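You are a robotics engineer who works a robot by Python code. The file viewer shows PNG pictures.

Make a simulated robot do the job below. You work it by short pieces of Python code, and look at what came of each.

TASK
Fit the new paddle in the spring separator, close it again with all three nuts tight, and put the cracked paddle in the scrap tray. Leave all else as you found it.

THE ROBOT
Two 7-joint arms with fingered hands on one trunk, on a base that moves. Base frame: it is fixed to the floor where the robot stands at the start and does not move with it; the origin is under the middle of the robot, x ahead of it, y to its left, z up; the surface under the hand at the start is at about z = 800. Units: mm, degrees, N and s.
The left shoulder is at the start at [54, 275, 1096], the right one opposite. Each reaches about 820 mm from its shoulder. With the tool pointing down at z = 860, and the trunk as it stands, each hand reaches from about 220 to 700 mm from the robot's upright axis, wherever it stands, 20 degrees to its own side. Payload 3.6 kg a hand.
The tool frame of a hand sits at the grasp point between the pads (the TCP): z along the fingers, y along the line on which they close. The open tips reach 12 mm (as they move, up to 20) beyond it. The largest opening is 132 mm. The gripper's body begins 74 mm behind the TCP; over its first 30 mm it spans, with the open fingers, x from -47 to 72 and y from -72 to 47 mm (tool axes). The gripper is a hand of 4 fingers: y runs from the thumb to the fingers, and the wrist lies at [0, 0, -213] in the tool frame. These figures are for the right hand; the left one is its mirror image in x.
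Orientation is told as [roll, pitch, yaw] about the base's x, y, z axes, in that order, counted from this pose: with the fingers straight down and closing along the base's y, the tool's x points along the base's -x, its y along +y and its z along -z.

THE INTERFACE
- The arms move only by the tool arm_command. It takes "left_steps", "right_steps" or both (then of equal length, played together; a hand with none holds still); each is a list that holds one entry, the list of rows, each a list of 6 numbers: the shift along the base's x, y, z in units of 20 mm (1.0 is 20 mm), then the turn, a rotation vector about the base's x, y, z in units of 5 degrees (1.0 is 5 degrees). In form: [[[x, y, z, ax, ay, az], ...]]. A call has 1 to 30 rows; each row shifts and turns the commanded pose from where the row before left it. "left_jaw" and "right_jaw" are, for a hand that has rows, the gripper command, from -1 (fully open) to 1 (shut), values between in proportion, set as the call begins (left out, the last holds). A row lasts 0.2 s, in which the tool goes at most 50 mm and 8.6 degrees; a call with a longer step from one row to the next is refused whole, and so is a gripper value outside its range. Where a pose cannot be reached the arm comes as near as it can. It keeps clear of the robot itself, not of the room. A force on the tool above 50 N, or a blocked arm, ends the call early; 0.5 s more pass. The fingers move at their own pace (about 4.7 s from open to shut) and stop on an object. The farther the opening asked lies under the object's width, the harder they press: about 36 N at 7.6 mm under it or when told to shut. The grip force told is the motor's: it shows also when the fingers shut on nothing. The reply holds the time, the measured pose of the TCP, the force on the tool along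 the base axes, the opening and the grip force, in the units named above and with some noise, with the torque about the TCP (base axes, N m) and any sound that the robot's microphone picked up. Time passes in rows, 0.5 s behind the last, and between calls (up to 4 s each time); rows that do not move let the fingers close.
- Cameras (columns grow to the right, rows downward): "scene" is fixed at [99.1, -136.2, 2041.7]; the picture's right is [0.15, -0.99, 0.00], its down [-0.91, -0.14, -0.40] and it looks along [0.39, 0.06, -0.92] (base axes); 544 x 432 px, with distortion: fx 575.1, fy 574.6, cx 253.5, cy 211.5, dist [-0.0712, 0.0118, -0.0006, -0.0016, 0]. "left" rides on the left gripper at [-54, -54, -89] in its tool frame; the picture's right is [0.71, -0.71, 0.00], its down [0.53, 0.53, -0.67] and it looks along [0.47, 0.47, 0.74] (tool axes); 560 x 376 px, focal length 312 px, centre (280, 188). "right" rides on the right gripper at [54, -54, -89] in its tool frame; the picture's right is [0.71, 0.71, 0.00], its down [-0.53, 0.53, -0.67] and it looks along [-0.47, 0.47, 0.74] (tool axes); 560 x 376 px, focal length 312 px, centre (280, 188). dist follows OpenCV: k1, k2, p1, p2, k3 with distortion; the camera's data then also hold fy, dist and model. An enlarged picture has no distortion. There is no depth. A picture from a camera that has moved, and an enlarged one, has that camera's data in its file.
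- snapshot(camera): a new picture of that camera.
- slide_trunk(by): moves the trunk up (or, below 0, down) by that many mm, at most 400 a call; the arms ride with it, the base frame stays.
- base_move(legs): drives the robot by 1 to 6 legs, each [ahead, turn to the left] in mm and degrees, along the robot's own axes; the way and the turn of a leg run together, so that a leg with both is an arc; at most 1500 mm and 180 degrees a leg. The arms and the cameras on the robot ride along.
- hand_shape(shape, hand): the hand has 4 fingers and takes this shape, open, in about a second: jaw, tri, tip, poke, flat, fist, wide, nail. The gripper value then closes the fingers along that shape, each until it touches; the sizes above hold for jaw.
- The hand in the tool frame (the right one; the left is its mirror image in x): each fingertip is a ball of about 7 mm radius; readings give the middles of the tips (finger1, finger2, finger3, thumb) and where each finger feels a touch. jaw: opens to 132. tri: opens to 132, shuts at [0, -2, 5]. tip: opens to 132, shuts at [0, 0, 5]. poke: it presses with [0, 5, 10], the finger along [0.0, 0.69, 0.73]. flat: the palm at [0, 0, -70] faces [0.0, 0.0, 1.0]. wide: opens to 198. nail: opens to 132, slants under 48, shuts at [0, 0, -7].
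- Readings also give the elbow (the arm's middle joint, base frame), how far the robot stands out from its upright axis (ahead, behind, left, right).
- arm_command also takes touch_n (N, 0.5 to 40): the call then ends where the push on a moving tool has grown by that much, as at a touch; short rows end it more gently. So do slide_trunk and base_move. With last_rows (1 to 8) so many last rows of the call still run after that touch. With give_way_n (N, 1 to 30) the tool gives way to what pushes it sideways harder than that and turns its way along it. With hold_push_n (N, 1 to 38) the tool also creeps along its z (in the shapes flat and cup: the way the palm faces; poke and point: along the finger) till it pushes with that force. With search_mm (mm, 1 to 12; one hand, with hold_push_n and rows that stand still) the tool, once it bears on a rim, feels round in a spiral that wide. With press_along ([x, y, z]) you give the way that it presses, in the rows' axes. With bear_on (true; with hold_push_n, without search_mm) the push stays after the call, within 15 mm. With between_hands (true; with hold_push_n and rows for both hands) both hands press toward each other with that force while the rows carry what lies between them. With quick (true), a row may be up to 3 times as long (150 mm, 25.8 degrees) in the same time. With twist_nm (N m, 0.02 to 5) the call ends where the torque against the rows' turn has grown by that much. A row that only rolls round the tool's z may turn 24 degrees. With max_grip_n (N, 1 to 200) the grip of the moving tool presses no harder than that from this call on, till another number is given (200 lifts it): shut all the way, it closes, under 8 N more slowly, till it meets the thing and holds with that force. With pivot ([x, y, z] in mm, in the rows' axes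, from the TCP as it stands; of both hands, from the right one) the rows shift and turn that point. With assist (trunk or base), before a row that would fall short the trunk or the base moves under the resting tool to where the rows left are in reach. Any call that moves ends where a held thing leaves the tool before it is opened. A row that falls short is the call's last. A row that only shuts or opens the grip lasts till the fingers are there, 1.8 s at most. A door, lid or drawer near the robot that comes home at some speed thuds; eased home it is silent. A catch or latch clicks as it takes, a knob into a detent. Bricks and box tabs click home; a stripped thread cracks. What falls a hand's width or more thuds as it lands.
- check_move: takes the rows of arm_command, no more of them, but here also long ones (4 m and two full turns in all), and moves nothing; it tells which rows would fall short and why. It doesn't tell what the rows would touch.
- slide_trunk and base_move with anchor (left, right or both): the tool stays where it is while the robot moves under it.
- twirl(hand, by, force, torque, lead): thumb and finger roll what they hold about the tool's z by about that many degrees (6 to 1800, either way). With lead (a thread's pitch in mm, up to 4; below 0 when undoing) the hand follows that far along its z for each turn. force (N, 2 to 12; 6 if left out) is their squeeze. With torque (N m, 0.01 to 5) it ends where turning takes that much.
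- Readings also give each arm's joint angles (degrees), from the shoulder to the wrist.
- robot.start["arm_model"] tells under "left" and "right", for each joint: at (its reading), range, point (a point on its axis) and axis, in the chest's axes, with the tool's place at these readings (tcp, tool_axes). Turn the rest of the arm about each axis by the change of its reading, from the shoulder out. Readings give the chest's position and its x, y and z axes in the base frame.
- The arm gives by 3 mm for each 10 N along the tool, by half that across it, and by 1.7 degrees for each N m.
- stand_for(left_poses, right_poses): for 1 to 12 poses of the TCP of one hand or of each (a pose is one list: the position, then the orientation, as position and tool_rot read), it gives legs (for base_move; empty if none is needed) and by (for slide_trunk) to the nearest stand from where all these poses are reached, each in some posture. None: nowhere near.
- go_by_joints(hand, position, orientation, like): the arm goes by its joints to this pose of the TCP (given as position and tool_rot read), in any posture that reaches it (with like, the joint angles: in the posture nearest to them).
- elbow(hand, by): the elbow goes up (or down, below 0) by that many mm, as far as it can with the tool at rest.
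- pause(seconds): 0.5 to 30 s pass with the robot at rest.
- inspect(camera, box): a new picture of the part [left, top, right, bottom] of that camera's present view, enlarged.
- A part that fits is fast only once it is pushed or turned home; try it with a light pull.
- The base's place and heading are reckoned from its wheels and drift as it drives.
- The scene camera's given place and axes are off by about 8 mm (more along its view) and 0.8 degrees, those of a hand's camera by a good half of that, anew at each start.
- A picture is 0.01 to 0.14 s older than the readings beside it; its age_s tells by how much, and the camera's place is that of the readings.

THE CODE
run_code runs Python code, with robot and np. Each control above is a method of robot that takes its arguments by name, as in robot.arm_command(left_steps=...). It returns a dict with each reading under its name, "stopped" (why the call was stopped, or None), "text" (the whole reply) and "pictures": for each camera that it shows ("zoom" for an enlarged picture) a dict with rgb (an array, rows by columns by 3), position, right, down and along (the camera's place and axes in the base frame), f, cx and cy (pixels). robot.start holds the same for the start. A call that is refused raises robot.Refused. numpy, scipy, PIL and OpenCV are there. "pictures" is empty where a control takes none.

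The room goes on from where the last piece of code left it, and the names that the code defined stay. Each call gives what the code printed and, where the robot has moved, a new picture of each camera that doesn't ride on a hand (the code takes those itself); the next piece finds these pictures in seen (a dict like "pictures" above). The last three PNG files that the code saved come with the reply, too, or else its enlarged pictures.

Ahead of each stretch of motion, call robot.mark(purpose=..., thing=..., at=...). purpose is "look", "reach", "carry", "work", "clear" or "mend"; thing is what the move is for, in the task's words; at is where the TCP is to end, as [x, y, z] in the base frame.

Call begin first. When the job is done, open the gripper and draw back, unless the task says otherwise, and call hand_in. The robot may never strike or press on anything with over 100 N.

Request:
begin()

```text
The code runs in /workdir/runs/start0.
time: 0.0
left_position: [417.0, 47.0, 1113.7]
left_tool_rot: [0.0, 0.1, -0.1]
left_force: [0.4, -0.1, -0.5]
left_wrist_torque: [-0.02, 0.02, 0.02]
left_opening: 131.9
left_grip_force: 0.0
left_shape: jaw
left_fingertips: [[-72.6, 0.4, 4.7], [0.6, 72.8, 5.6], [73.2, 0.1, 4.8], [0.2, -73.6, 4.3]]
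left_joint angles: [109.5, 33.2, -55.1, 83.4, -71.9, 112.8, -9.5]
left_elbow: [343.8, 302.5, 1208.6]
right_position: [433.5, -322.2, 1128.6]
right_tool_rot: [0.0, 0.1, 0.0]
right_force: [-0.3, 0.0, -0.3]
right_wrist_torque: [0.01, -0.03, 0.02]
right_opening: 132.1
right_grip_force: 0.0
right_shape: jaw
right_fingertips: [[71.8, -0.1, 5.3], [-0.1, 71.4, 5.0], [-71.3, -0.7, 4.8], [0.2, -73.5, 4.7]]
right_joint angles: [103.0, 74.3, -60.0, 92.9, -67.1, 115.2, 138.6]
right_elbow: [242.6, -495.2, 1210.0]
trunk travel left (down, up): [-348.0, 327.0]
robot x, y, heading: [5.1, 2.5, -0.0]
stands out: [515.0, 252.0, 369.0, 563.0]
chest position: [15.1, 0.3, 1070.6]
chest axes: [[0.9979, 0.0, -0.0645], [0.0, 1.0, 0.0], [0.0645, 0.0, 0.9979]]
at 0 s; pictures: scene
```

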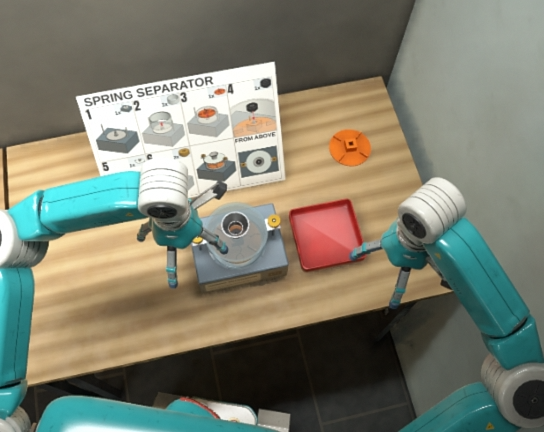

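```python
print(robot.start.keys())
print(robot.start['arm_model'])
from PIL import Image
def sv(p,name,scale=1):
    im=Image.fromarray(np.asarray(p['rgb']).astype(np.uint8))
    if scale!=1: im=im.resize((int(im.width*scale),int(im.height*scale)),Image.LANCZOS)
    im.save(name)
r=robot.inspect(camera='scene',box=[70,55,290,215]); sv(r['pictures']['zoom'],'a.png'); print(r['text'], r['pictures']['zoom']['rgb'].shape)
r=robot.inspect(camera='scene',box=[180,190,300,300]); sv(r['pictures']['zoom'],'b.png')
r=robot.inspect(camera='scene',box=[315,115,385,180]); sv(r['pictures']['zoom'],'c.png')
```

```text
dict_keys(['stopped', 'text', 'time', 'left_position', 'left_tool_rot', 'left_force', 'left_wrist_torque', 'left_opening', 'left_grip_force', 'left_shape', 'left_fingertips', 'left_joint angles', 'left_elbow', 'right_position', 'right_tool_rot', 'right_force', 'right_wrist_torque', 'right_opening', 'right_grip_force', 'right_shape', 'right_fingertips', 'right_joint angles', 'right_elbow', 'trunk travel left (down, up)', 'robot x, y, heading', 'stands out', 'chest position', 'chest axes', 'pictures', 'arm_model'])
{'left': {'at': [109.47, 33.2, -55.14, 83.39, -71.9, 112.78, -9.48], 'range': [[-66.0, 170.0], [-23.0, 147.0], [-147.0, 147.0], [2.0, 144.0], [-164.0, 164.0], [-115.0, 115.0], [-172.0, 172.0]], 'point': [[18.9, 214.6, 1.4], [37.8, 274.7, 27.1], [122.6, 290.5, 63.4], [321.1, 300.1, 158.6], [358.9, 224.3, 205.1], [383.7, 46.2, 282.7], [387.3, 46.2, 227.8]], 'axis': [[0.0003, -0.9554, -0.2955], [-0.3342, -0.2786, 0.9004], [-0.9059, -0.1688, -0.3884], [0.4229, -0.3117, -0.8509], [-0.1266, 0.9094, -0.3961], [0.9843, 0.1648, 0.0636], [-0.0645, 0.0, 0.9979]], 'slides': [False, False, False, False, False, False, False], 'tcp': [397.5, 46.2, 70.3], 'tool_axes': [[-0.9979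, 0.0, -0.0645], [0.0, 1.0, 0.0], [0.0645, 0.0, -0.9979]]}, 'right': {'at': [102.95, 74.32, -60.02, 92.86, -67.11, 115.23, 138.61], 'range': [[-66.0, 170.0], [-23.0, 147.0], [-147.0, 147.0], [2.0, 144.0], [-164.0, 164.0], [-115.0, 115.0], [-172.0, 172.0]], 'point': [[18.9, -214.5, 1.5], [38.4, -275.3, 25.0], [87.9, -347.0, 59.2], [220.8, -495.7, 152.9], [289.5, -454.6, 207.0], [401.0, -321.6, 297.9], [404.5, -321.6, 243.0]], 'axis': [[-0.0003, -0.9553, 0.2956], [0.225, -0.288, -0.9308], [0.5286, -0.7664, 0.365], [-0.604, -0.0375, 0.7961], [0.5694, 0.6787, 0.4639], [-0.7487, 0.6612, -0.0484], [0.0645, 0.0, -0.9979]], 'slides': [False, False, False, False, False, False, False], 'tcp': [414.7, -321.6, 85.4], 'tool_axes': [[-0.9979, 0.0, -0.0645], [0.0, 1.0, 0.0], [0.0645, 0.0, -0.9979]]}}
2.45 times; it has an f, cx and cy of its own (435, 544, 3)
at 0 s; pictures: a.png, b.png, c.png
```

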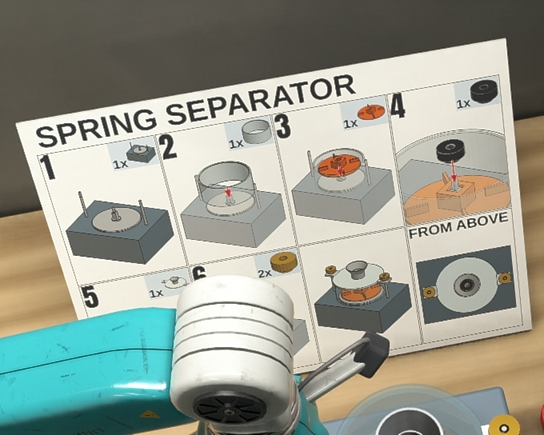

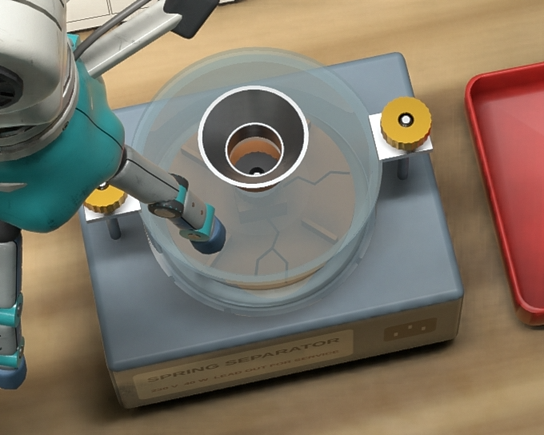

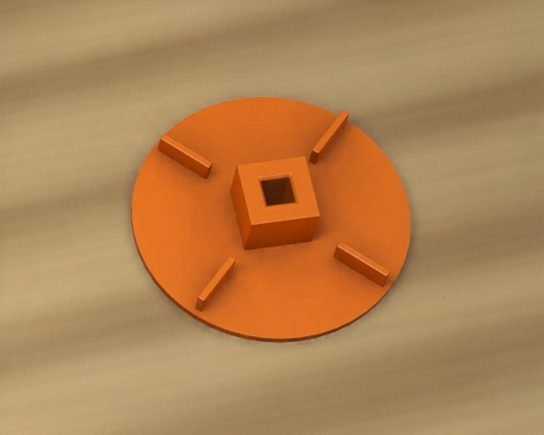

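```python
def grid(ims,cols,name):
    w=max(i.shape[1] for i in ims);h=max(i.shape[0] for i in ims)
    rows=(len(ims)+cols-1)//cols
    o=np.zeros((h*rows,w*cols,3),np.uint8)
    for k,i in enumerate(ims):
        o[(k//cols)*h:(k//cols)*h+i.shape[0],(k%cols)*w:(k%cols)*w+i.shape[1]]=i
    Image.fromarray(o).save(name)
def Z(cam,box): return robot.inspect(camera=cam,box=box)['pictures']['zoom']
grid([Z('scene',b)['rgb'] for b in ([80,95,160,165],[135,85,215,155],[180,75,260,145],[215,70,295,140])],2,'a.png')
grid([Z('scene',b)['rgb'] for b in ([190,130,250,190],[230,130,290,190],[95,140,165,200],[140,135,200,195])],2,'b.png')
L=robot.snapshot(camera='left');R=robot.snapshot(camera='right')
print(L['pictures'].keys(), {k:v for k,v in L['pictures']['left'].items() if k!='rgb'})
print({k:v for k,v in robot.start['pictures']['scene'].items() if k!='rgb'})
grid([L['pictures']['left']['rgb'],R['pictures']['right']['rgb']],2,'c.png')
```

```text
dict_keys(['left']) {'position': array([ 470.1,   -8.8, 1201.6]), 'right': array([-7.076e-01, -7.066e-01,  6.000e-04]), 'down': array([-0.5255,  0.5268,  0.6681]), 'along': array([-0.4723,  0.4724, -0.7441]), 'f': 311.5, 'cx': 280.0, 'cy': 188.0, 'age_s': 0.029}
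{'position': array([  99.1, -136.2, 2041.7]), 'right': array([ 0.1537, -0.9881,  0.    ]), 'down': array([-0.9061, -0.1409, -0.399 ]), 'along': array([ 0.3942,  0.0613, -0.917 ]), 'f': 575.1, 'cx': 253.5, 'cy': 211.5, 'fy': 574.6, 'dist': array([-0.0712,  0.0118, -0.0006, -0.0016,  0.    ]), 'model': 'radial', 'age_s': 0.082}
at 0 s; pictures: a.png, b.png, c.png
```

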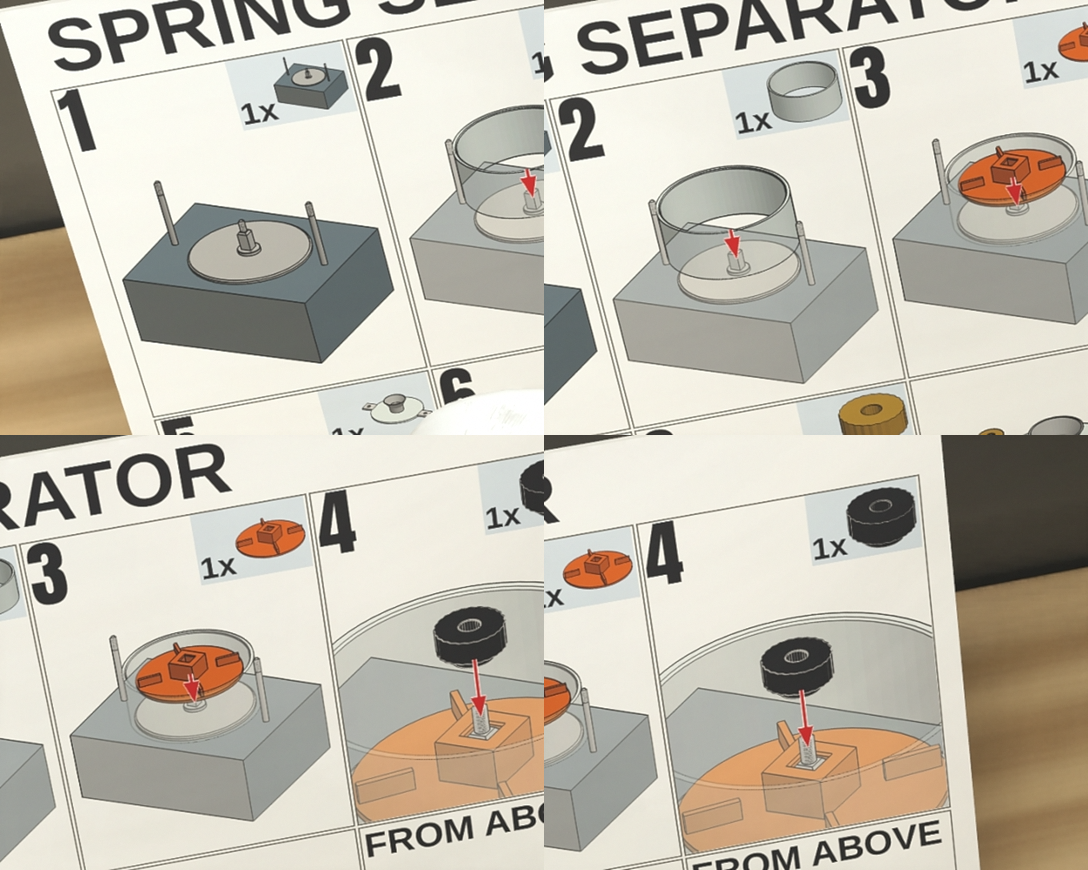

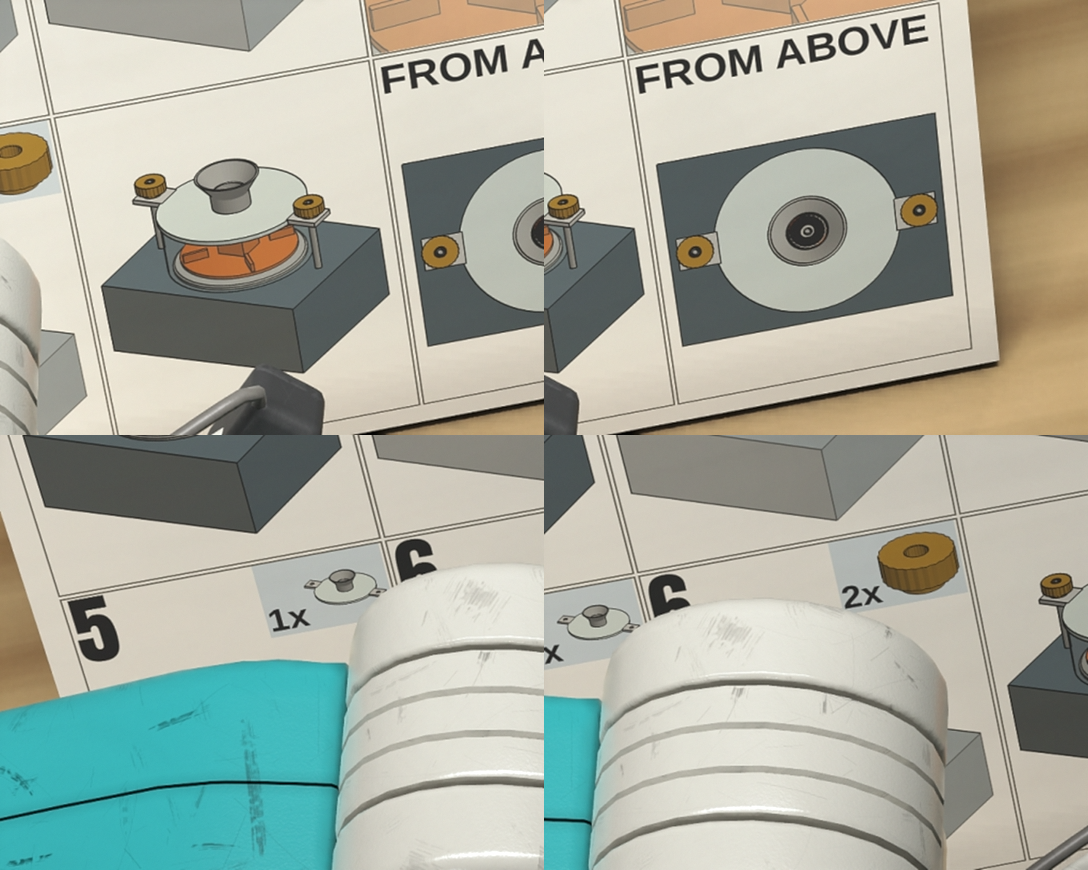

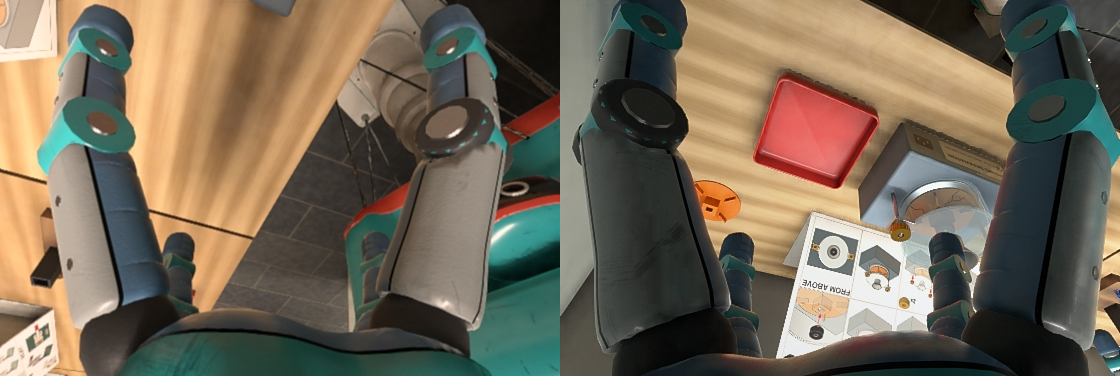

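```python
import cv2
from scipy.spatial.transform import Rotation as Rot
from scipy.optimize import least_squares
np.set_printoptions(precision=2,suppress=True)
def ray(p,u,v):
    x=(u-p['cx'])/p['f']; y=(v-p['cy'])/p.get('fy',p['f'])
    if p.get('dist') is not None:
        K=np.array([[p['f'],0,p['cx']],[0,p.get('fy',p['f']),p['cy']],[0,0,1.]])
        x,y=cv2.undistortPoints(np.array([[[u,v]]],float),K,np.array(p['dist'],float))[0,0]
    d=np.array(p['along'])+x*np.array(p['right'])+y*np.array(p['down'])
    return np.array(p['position'],float),d/np.linalg.norm(d)
def onz(p,u,v,z):
    o,d=ray(p,u,v); return o+d*(z-o[2])/d[2]
def proj(p,X):
    X=np.atleast_2d(np.array(X,float))-np.array(p['position'])
    z=X@np.array(p['along']); x=X@np.array(p['right'])/z; y=X@np.array(p['down'])/z
    if p.get('dist') is not None:
        k1,k2,p1,p2,k3=p['dist']; r2=x*x+y*y; s=1+k1*r2+k2*r2*r2+k3*r2**3
        x,y=x*s+2*p1*x*y+p2*(r2+2*x*x), y*s+p1*(r2+2*y*y)+2*p2*x*y
    return np.stack([p['cx']+p['f']*x,p['cy']+p.get('fy',p['f'])*y],1)
def tri(*obs):
    A=np.zeros((3,3));b=np.zeros(3);rs=[]
    for p,u,v in obs:
        o,d=ray(p,u,v);M=np.eye(3)-np.outer(d,d);A+=M;b+=M@o;rs.append((o,M))
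    X=np.linalg.solve(A,b)
    return X,[round(float(np.linalg.norm(M@(X-o))),2) for o,M in rs]
R0=R['pictures']['right'];L0=L['pictures']['left'];S0=robot.start['pictures']['scene']
zr1=Z('right',[290,110,450,260]); zr2=Z('right',[120,165,210,230]); zr3=Z('right',[180,60,330,200]);zr4=Z('right',[310,190,400,255])
grid([z['rgb'] for z in (zr1,zr2,zr3,zr4)],2,'a.png')
zs1=Z('scene',[180,190,300,300]);zs2=Z('scene',[315,115,385,180]);zs3=Z('scene',[280,190,380,280]);zs4=Z('scene',[240,195,300,245])
grid([z['rgb'] for z in (zs1,zs2,zs3,zs4)],2,'b.png')
sv(Z('scene',[190,250,295,300]),'c.png',2)
print(zr1['rgb'].shape,zs1['rgb'].shape)
```

```text
(376, 560, 3) (435, 544, 3)
at 0 s; pictures: a.png, b.png, c.png
```

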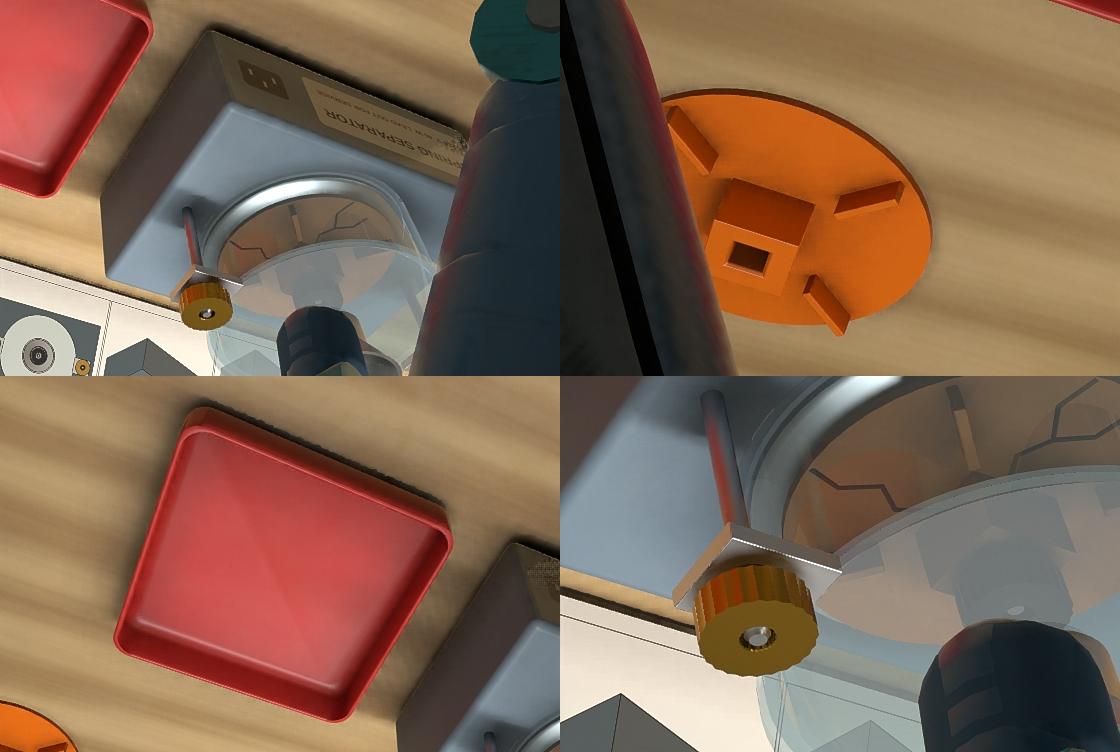

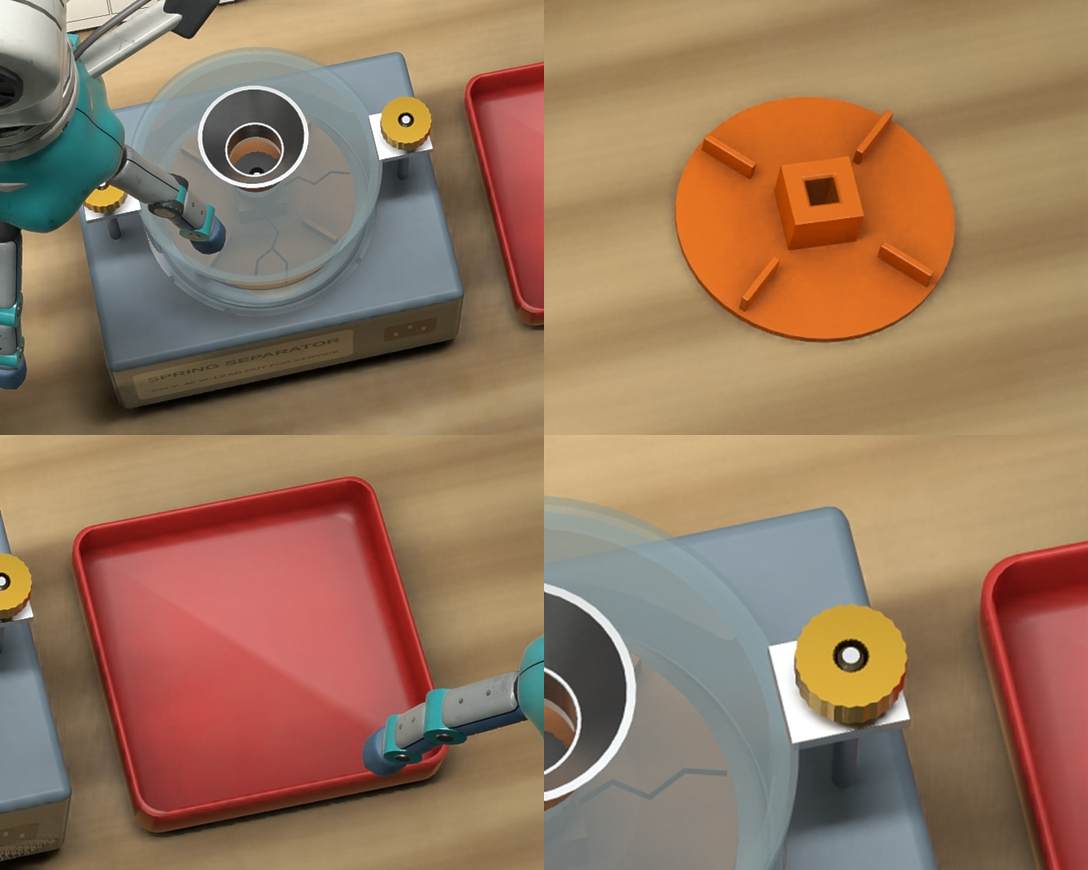

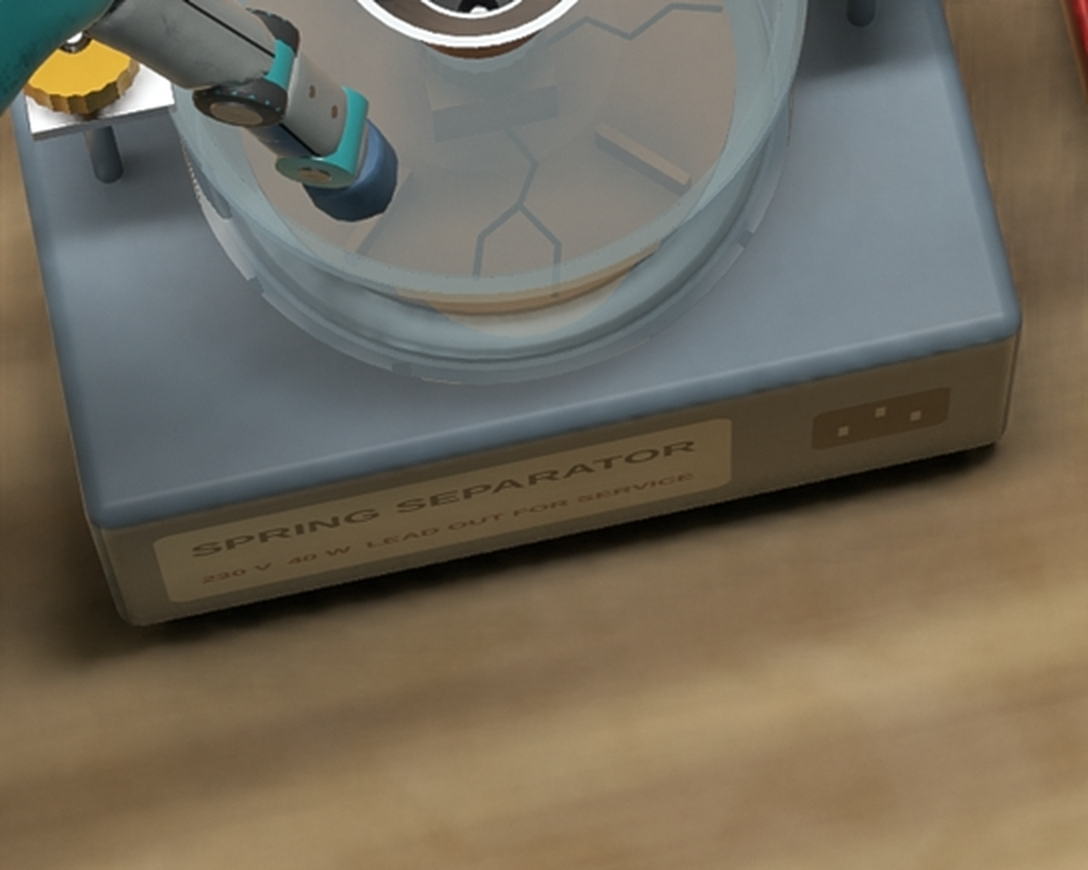

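```python
print('nutR top',tri((zs4,851-544,655-435),(zr4,757-560,638-376)))
print('stud R foot',tri((zs4,844-544,778-435),(zr4,712-560,397-376)))
print('base top near right',tri((zs1,461,293),(zr1,233,103)))
print('base top far right',tri((zs1,403,52),(zr1,106,277)))
print('base bot near right',tri((zs1,455,341),(zr1,211,30)))
print('paddle hole',tri((zs2,822-544,190),(zr2,748-560,259)))
print('paddle hub top near-left',tri((zs2,791-544,224),(zr2,800-560,246)))
print('paddle hub top far-left',tri((zs2,781-544,164),(zr2,781-560,296)))
print('paddle hub top near-right',tri((zs2,863-544,215),(zr2,716-560,221)))
print('paddle hub bot near-left',tri((zs2,788-544,249),(zr2,815-560,204)))
print('paddle hub bot near-right',tri((zs2,857-544,240),(zr2,734-560,178)))
print('ear near right',tri((zs4,909-544,720-435),(zr4,731-560,538-376)))
print('ear near left',tri((zs4,792-544,743-435),(zr4,841-560,571-376)))
print('tray far-left',tri((zs3,80,530-435),(zr3,344,721-376)))
print('tray far-right',tri((zs3,368,481-435),(zr3,116,645-376)))
print('tray near-left',tri((zs3,143,814-435),(zr3,452,534-376)))
for z in (930,940):
    print(z,onz(zs4,795-544,655-435,z),onz(zs4,907-544,655-435,z), onz(zs1,103,186,z))
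print([onz(zs2,u-544,v,803) for u,v in ((676,210),(955,220),(805,97),(825,339))])
print('table',[onz(S0,u,v,800) for u,v in ((380,77),(450,290),(30,385),(5,148),(285,181),(110,212))])
```

```text
nutR top (array([ 543.72, -107.95,  970.25]), [3.05, 3.05])
stud R foot (array([ 542.5 , -109.17,  896.02]), [2.62, 2.62])
base top near right (array([ 480.94, -149.37,  895.1 ]), [2.97, 2.97])
base top far right (array([615.2 , -98.29, 893.93]), [3.34, 3.34])
base bot near right (array([ 478.72, -150.48,  824.04]), [0.8, 0.8])
paddle hole (array([ 831.87, -258.73,  830.75]), [3.89, 3.89])
paddle hub top near-left (array([ 817.32, -249.41,  828.8 ]), [3.51, 3.51])
paddle hub top far-left (array([ 840.4 , -242.85,  830.44]), [4.16, 4.16])
paddle hub top near-right (array([ 823.54, -274.19,  830.99]), [4.02, 4.02])
paddle hub bot near-left (array([ 816.17, -250.62,  812.17]), [3.89, 3.89])
paddle hub bot near-right (array([ 823.32, -274.87,  812.88]), [4.23, 4.23])
ear near right (array([ 535.81, -123.42,  956.12]), [2.66, 2.66])
ear near left (array([525.92, -97.28, 955.55]), [2.82, 2.82])
tray far-left (array([ 626.14, -137.15,  843.35]), [5.21, 5.21])
tray far-right (array([ 674.28, -268.64,  843.  ]), [4.21, 4.21])
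tray near-left (array([ 496.02, -185.08,  838.66]), [2.04, 2.04])
930 [561.72 -94.14 930.  ] [ 565.87 -120.81  930.  ] [501.86  44.29 930.  ]
940 [557.56 -94.52 940.  ] [ 561.67 -120.95  940.  ] [498.23  42.67 940.  ]
[array([ 834.91, -211.64,  803.  ]), array([ 846.61, -314.61,  803.  ]), array([ 891.16, -254.79,  803.  ]), array([ 789.23, -271.15,  803.  ])]
table [array([1067.83, -324.34,  800.  ]), array([ 510.51, -519.04,  800.  ]), array([165.18, 351.09, 800.  ]), array([708.69, 588.38, 800.  ]), array([ 723.88, -115.93,  800.  ]), array([579.47, 281.4 , 800.  ])]
at 0 s; pictures: none, as the robot has not moved
```

```python
sv(S0,'a.png',2)
print('wall foot',[onz(S0,u,v,0) for u,v in ((388,325),(415,410))])
print('corner', onz(S0,385,90,800))
def SF(**k):
    r=robot.stand_for(**k); print(r['text'])
SF(right_poses=[[832,-259,825,0,0,15]])
SF(right_poses=[[832,-259,825,0,0,15],[516,-35,930,0,0,21],[516,-35,1030,0,0,21],[544,-108,965,0,0,21]])
SF(right_poses=[[516,-35,930,0,0,21],[516,-35,1030,0,0,21],[544,-108,965,0,0,21],[487,38,965,0,0,21]])
SF(left_poses=[[516,-35,930,0,0,21],[516,-35,1030,0,0,21],[544,-108,965,0,0,21],[487,38,965,0,0,21]])
sv(Z('scene',[100,300,440,432]),'b.png',2)
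grid([L0['rgb'][::-1,::-1],R0['rgb'][::-1,::-1]],1,'c.png'); Image.open('c.png').resize((1120,1504),Image.LANCZOS).save('c.png')
```

```text
wall foot [array([ 611.41, -545.55,   -0.  ]), array([ 330.99, -658.3 ,    0.  ])]
corner [1028.25 -339.86  800.  ]
legs: [[225.0, 0.0], [0.0, 15.0]]
by: 0.0
legs: [[225.0, 0.0], [0.0, 15.0]]
by: 0.0
legs: [[0.0, 15.0]]
by: 0.0
legs: [[0.0, -26.6], [167.7, 0.0], [0.0, 26.6]]
by: 0.0
at 0 s; pictures: scene, a.png, b.png, c.png
```

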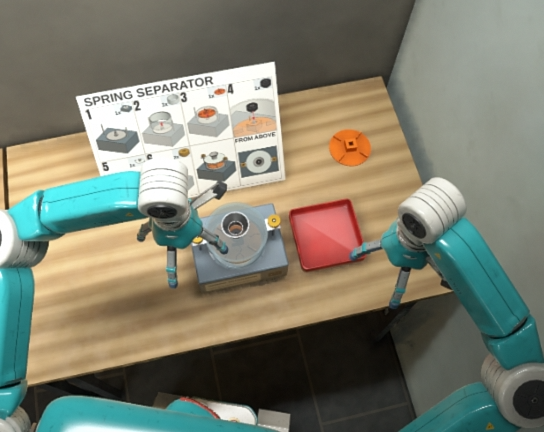

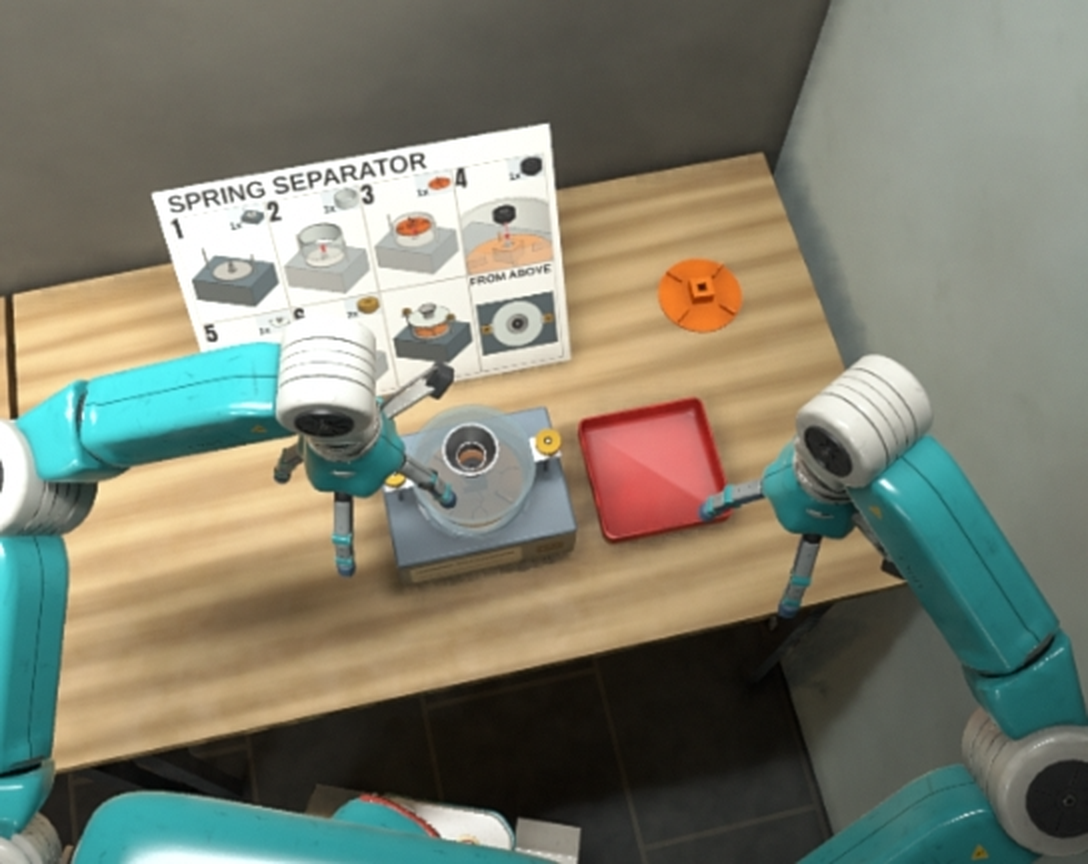

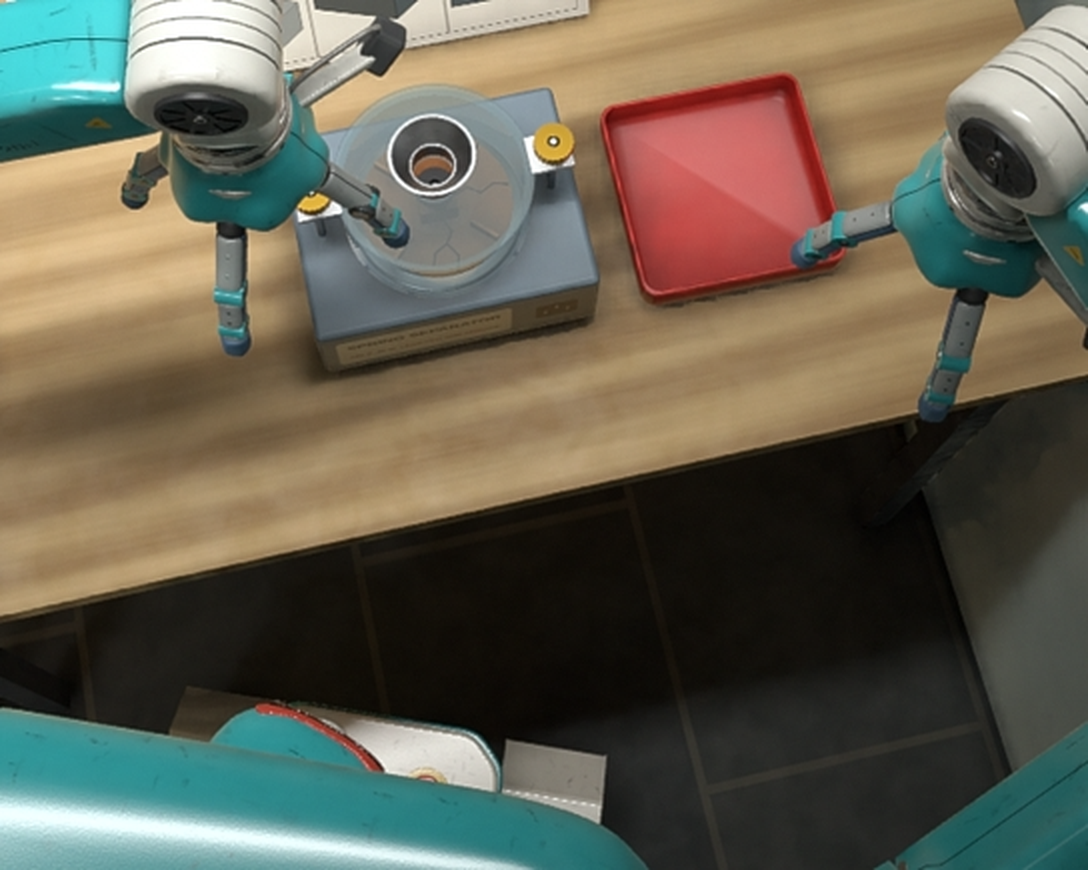

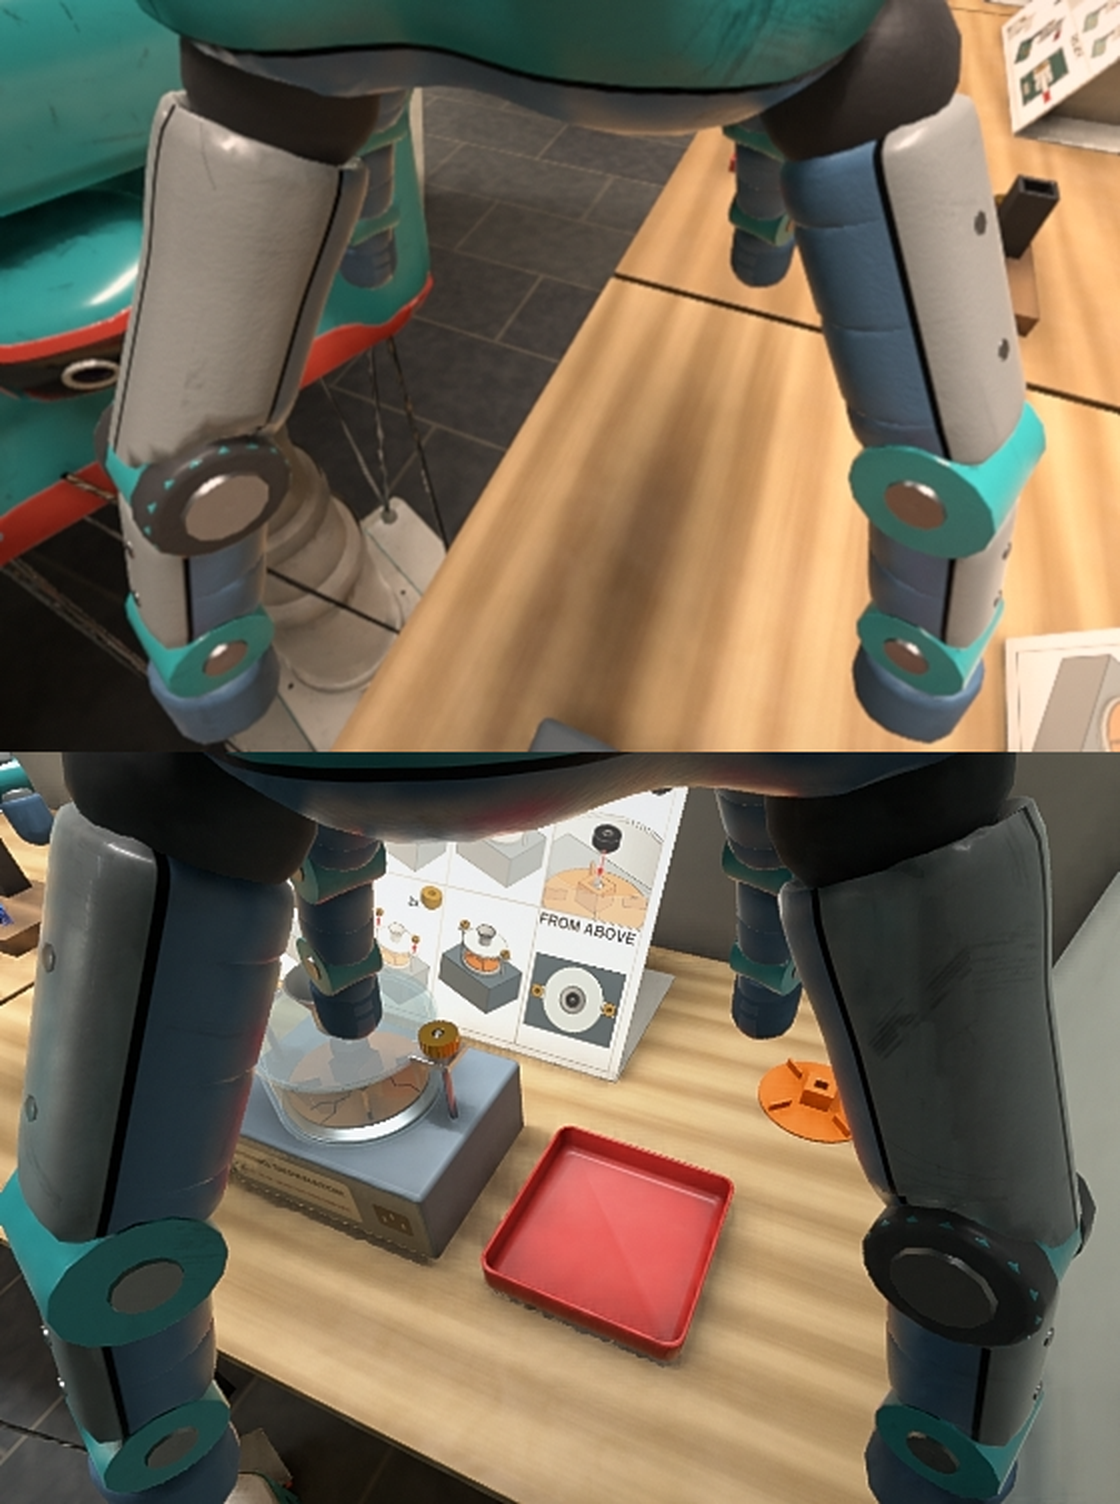

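```python
AM=robot.start['arm_model']
def fk(side,q,chest_p,chest_ax):
    m=AM[side];Rr=np.eye(3);t=np.zeros(3);pts=[]
    for i in range(7):
        p=np.array(m['point'][i]);a=np.array(m['axis'][i]);a=a/np.linalg.norm(a)
        pts.append(Rr@p+t)
        Ri=Rot.from_rotvec(a*np.radians(q[i]-m['at'][i])).as_matrix()
        t=t+Rr@(p-Ri@p);Rr=Rr@Ri
    C=np.array(chest_ax).T
    tcp=C@(Rr@np.array(m['tcp'])+t)+chest_p
    T=C@Rr@np.array(m['tool_axes']).T
    return tcp,T,[C@p+chest_p for p in pts]
st=robot.start
for s in ('left','right'):
    a=fk(s,st[s+'_joint angles'],np.array(st['chest position']),st['chest axes']);print(a[0],a[1],np.array(a[2]))
for z in (100,200,700,800,900,1000,1150):
    print(z,'red',onz(S0,185,397,z),onz(S0,219,418,z),'white',onz(S0,250,407,z),'wheel',onz(S0,290,413,z),'chest',onz(S0,65,397,z),onz(S0,200,416,z))
zl=Z('left',[330,0,560,376]);sv(zl,'a.png',2)
sv(Z('scene',[140,375,300,432]),'b.png',2)
```

```text
[ 416.15   46.44 1115.48] [[-1.  0.  0.]
 [ 0.  1. -0.]
 [-0. -0. -1.]] [[  34.05  214.9  1070.78]
 [  54.57  275.   1095.21]
 [ 141.52  290.78 1126.01]
 [ 345.69  300.36 1208.33]
 [ 386.34  224.56 1252.37]
 [ 415.95   46.49 1328.33]
 [ 416.03   46.48 1273.31]]
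[ 434.38 -320.85 1129.4 ] [[-1. -0.  0.]
 [-0.  1.  0.]
 [-0.  0. -1.]] [[  34.06 -214.2  1070.88]
 [  55.03 -274.99 1093.09]
 [ 106.65 -346.66 1124.06]
 [ 245.33 -495.28 1209.11]
 [ 317.28 -454.07 1258.73]
 [ 434.15 -320.91 1342.34]
 [ 434.17 -320.89 1287.33]]
100 red [248.77 112.17 100.  ] [201.57  -8.57 100.  ] white [ 250.63 -101.54  100.  ] wheel [ 251.68 -231.85  100.  ] chest [184.86 500.1  100.  ] [198.1   52.86 100.  ]
200 red [241.06  99.38 200.  ] [196.29 -15.14 200.  ] white [ 242.83 -103.33  200.  ] wheel [ 243.82 -226.92  200.  ] chest [180.44 467.33 200.  ] [193.    43.12 200.  ]
700 red [202.52  35.42 700.  ] [169.91 -48.01 700.  ] white [ 203.81 -112.25  700.  ] wheel [ 204.53 -202.29  700.  ] chest [158.36 303.48 700.  ] [167.51  -5.56 700.  ]
800 red [194.81  22.63 800.  ] [164.63 -54.58 800.  ] white [ 196.   -114.04  800.  ] wheel [ 196.67 -197.37  800.  ] chest [153.94 270.71 800.  ] [162.41 -15.3  800.  ]
900 red [187.11   9.84 900.  ] [159.35 -61.15 900.  ] white [ 188.2  -115.82  900.  ] wheel [ 188.81 -192.44  900.  ] chest [149.52 237.94 900.  ] [157.31 -25.03 900.  ]
1000 red [ 179.4    -2.95 1000.  ] [ 154.07  -67.73 1000.  ] white [ 180.39 -117.61 1000.  ] wheel [ 180.96 -187.52 1000.  ] chest [ 145.11  205.17 1000.  ] [ 152.21  -34.77 1000.  ]
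1150 red [ 167.84  -22.14 1150.  ] [ 146.16  -77.59 1150.  ] white [ 168.69 -120.28 1150.  ] wheel [ 169.17 -180.13 1150.  ] chest [ 138.48  156.01 1150.  ] [ 144.57  -49.38 1150.  ]
at 0 s; pictures: a.png, b.png
```

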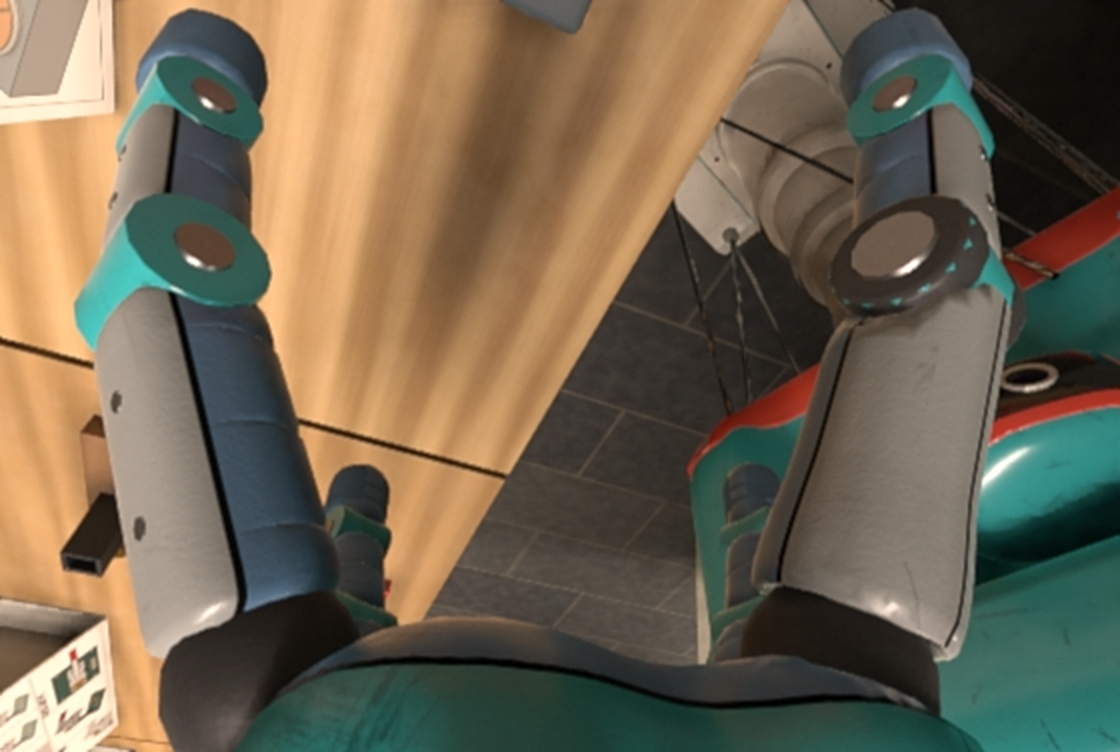

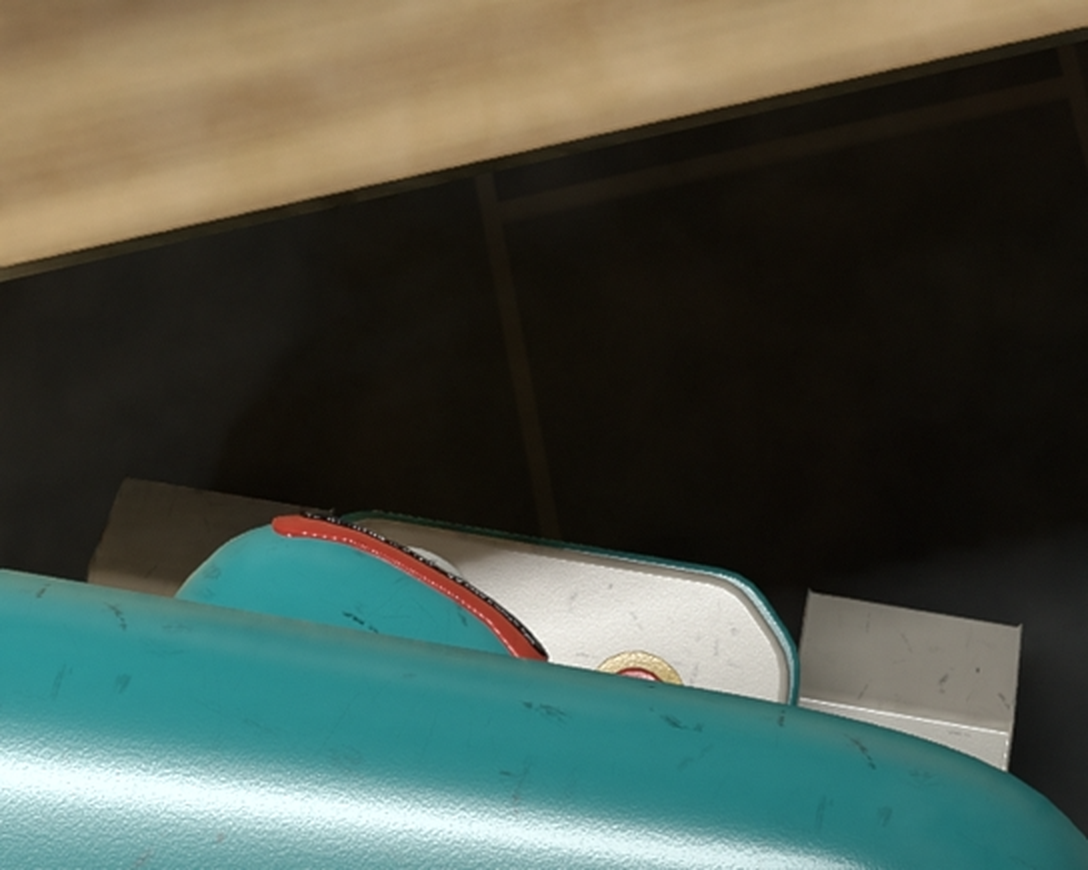

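```python
zb=Z('scene',[140,375,300,432])
print('eye',tri((zb,428/2,556/2),(L0,1030/2,378/2)))
def onx(p,u,v,ax,val):
    o,d=ray(p,u,v); return o+d*(val-o[ax])/d[ax]
print('eye y=0',onx(L0,515,189,1,0))
for z in (780,820,860,900):
    print(z,[onz(L0,u/2,v/2,z) for u,v in ((692,470),(728,415),(815,368),(1010,252),(1120,190),(1050,272))])
for z in (150,250,350): print('anchor',z,onz(L0,731/2,236/2,z), 'column',onz(L0,785/2,120/2,z))
for x in (100,140,180):
    print(x,'cable1',onx(L0,672/2,200/2,0,x),onx(L0,728/2,415/2,0,x),'cable2',onx(L0,722/2,120/2,0,x),onx(L0,1050/2,272/2,0,x))
sv(Z('left',[320,0,560,160]),'a.png',2)
sv(Z('left',[320,110,560,270]),'b.png',2)
```

```text
eye (array([174.12, -30.09, 983.13]), [3.99, 3.99])
eye y=0 [ 620.47    0.   1312.24]
780 [array([ 10.25, 254.83, 780.  ]), array([ 52.17, 180.25, 780.  ]), array([ 46.96,  90.05, 780.  ]), array([ 47.46, -77.49, 780.  ]), array([  44.73, -151.87,  780.  ]), array([  6.12, -93.25, 780.  ])]
820 [array([ 53.88, 229.81, 820.  ]), array([ 91.82, 162.31, 820.  ]), array([ 87.11,  80.67, 820.  ]), array([ 87.56, -70.98, 820.  ]), array([  85.09, -138.3 ,  820.  ]), array([ 50.14, -85.24, 820.  ])]
860 [array([ 97.51, 204.8 , 860.  ]), array([131.47, 144.38, 860.  ]), array([127.25,  71.29, 860.  ]), array([127.65, -64.46, 860.  ]), array([ 125.45, -124.73,  860.  ]), array([ 94.16, -77.22, 860.  ])]
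900 [array([141.14, 179.79, 900.  ]), array([171.12, 126.44, 900.  ]), array([167.4 ,  61.91, 900.  ]), array([167.75, -57.94, 900.  ]), array([ 165.8 , -111.15,  900.  ]), array([138.18, -69.21, 900.  ])]
anchor 150 [-174.96  179.48  150.  ] column [-58.5   -8.04 150.  ]
anchor 250 [-113.62  161.57  250.  ] column [ -8.23  -8.11 250.  ]
anchor 350 [-52.28 143.67 350.  ] column [ 42.03  -8.18 350.  ]
100 cable1 [100.   152.47 436.27] [100.   158.61 828.25] cable2 [100.    51.87 345.63] [100.   -76.16 865.3 ]
140 cable1 [140.   135.04 518.99] [140.   140.52 868.6 ] cable2 [140.    45.32 438.14] [140.   -68.88 901.65]
180 cable1 [180.   117.61 601.7 ] [180.   122.42 908.96] cable2 [180.    38.76 530.65] [180.  -61.6 938. ]
at 0 s; pictures: a.png, b.png
```

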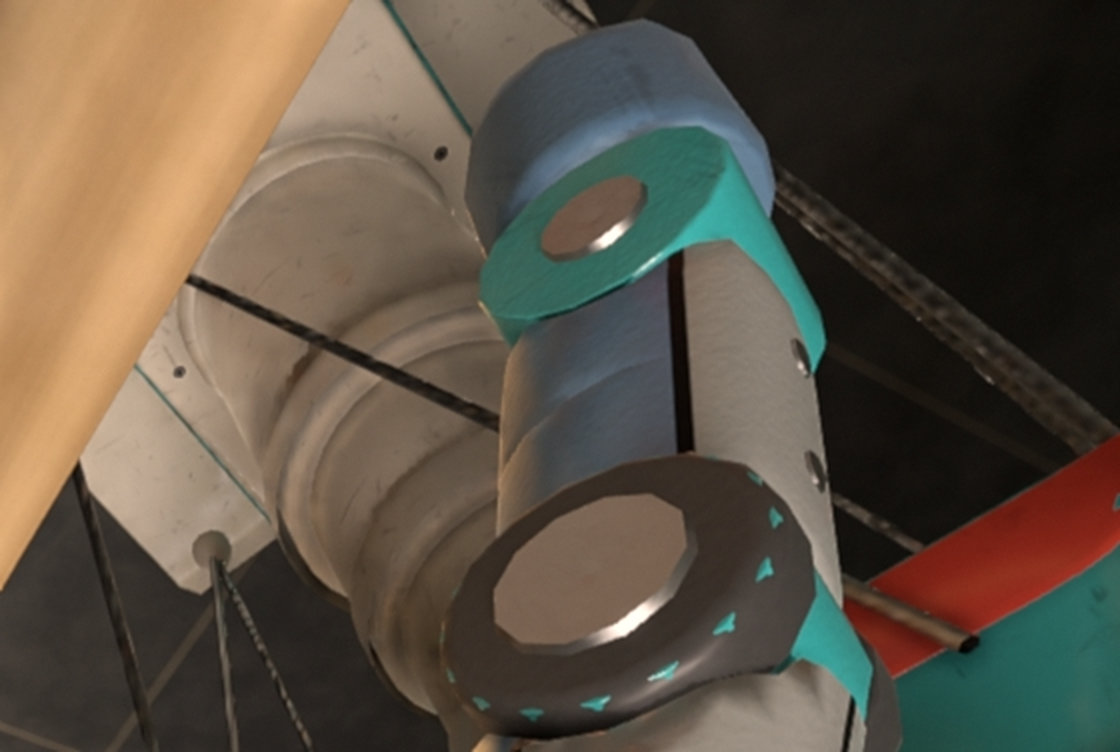

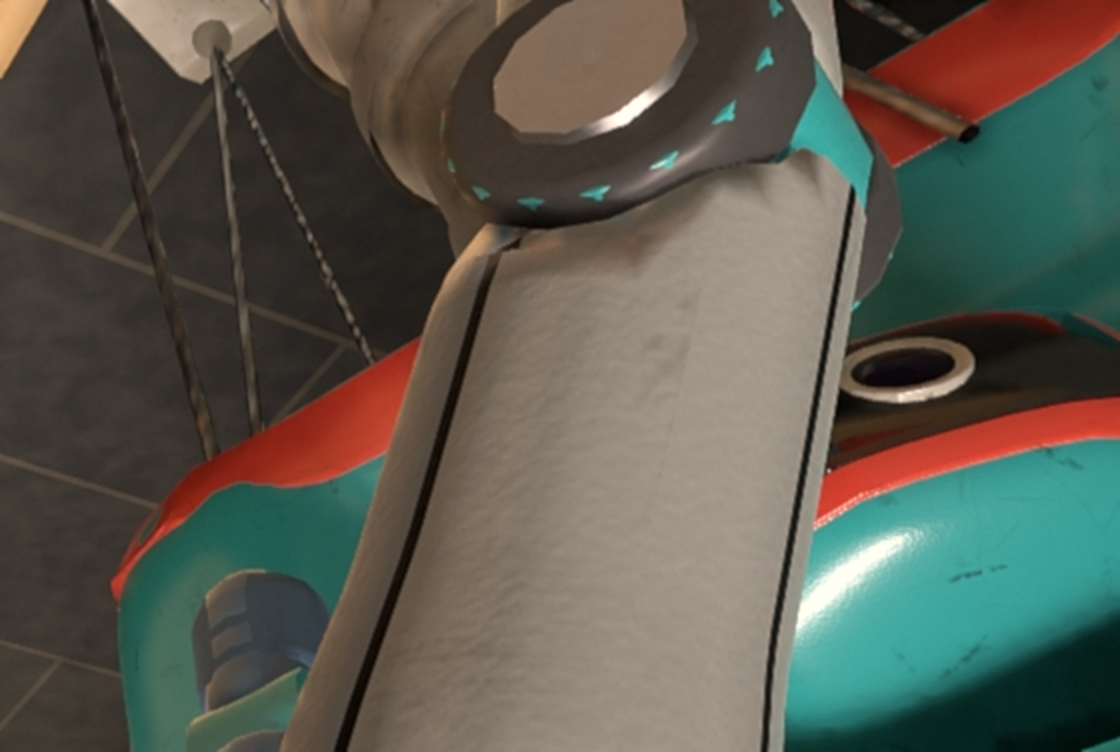

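```python
zz=Z('scene',[20,340,160,432])
im=np.clip((zz['rgb']/255.)**0.5*255,0,255).astype(np.uint8);Image.fromarray(im).resize((1088,870)).save('a.png')
boxes=[[55,0,145,75],[60,85,150,160],[135,225,225,300],[330,225,420,300],[410,0,500,75],[405,85,495,160]]
FR=[Z('right',b) for b in boxes];FL=[Z('left',b) for b in boxes]
def gam(a,g=0.6): return np.clip((a/255.)**g*255,0,255).astype(np.uint8)
grid([gam(z['rgb']) for z in FR],2,'b.png');grid([gam(z['rgb'],.8) for z in FL],2,'c.png')
print({k:v for k,v in FR[0].items() if k!='rgb'});print({k:v for k,v in FR[1].items() if k!='rgb'});print({k:v for k,v in R0.items() if k!='rgb'})
print(R['text'])
```

```text
{'position': array([ 380.6, -374.8, 1217.3]), 'right': array([-0.71,  0.71,  0.  ]), 'down': array([0.53, 0.53, 0.67]), 'along': array([ 0.47,  0.47, -0.74]), 'f': 1561.5, 'cx': 1182.4, 'cy': 942.5, 'age_s': 0.022}
{'position': array([ 380.6, -374.8, 1217.3]), 'right': array([-0.71,  0.71,  0.  ]), 'down': array([0.53, 0.53, 0.67]), 'along': array([ 0.47,  0.47, -0.74]), 'f': 1561.5, 'cx': 1157.3, 'cy': 516.4, 'age_s': 0.022}
{'position': array([ 380.6, -374.8, 1217.3]), 'right': array([-0.71,  0.71,  0.  ]), 'down': array([0.53, 0.53, 0.67]), 'along': array([ 0.47,  0.47, -0.74]), 'f': 311.5, 'cx': 280.0, 'cy': 188.0, 'age_s': 0.022}
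taken
at 0 s; pictures: a.png, b.png, c.png
```

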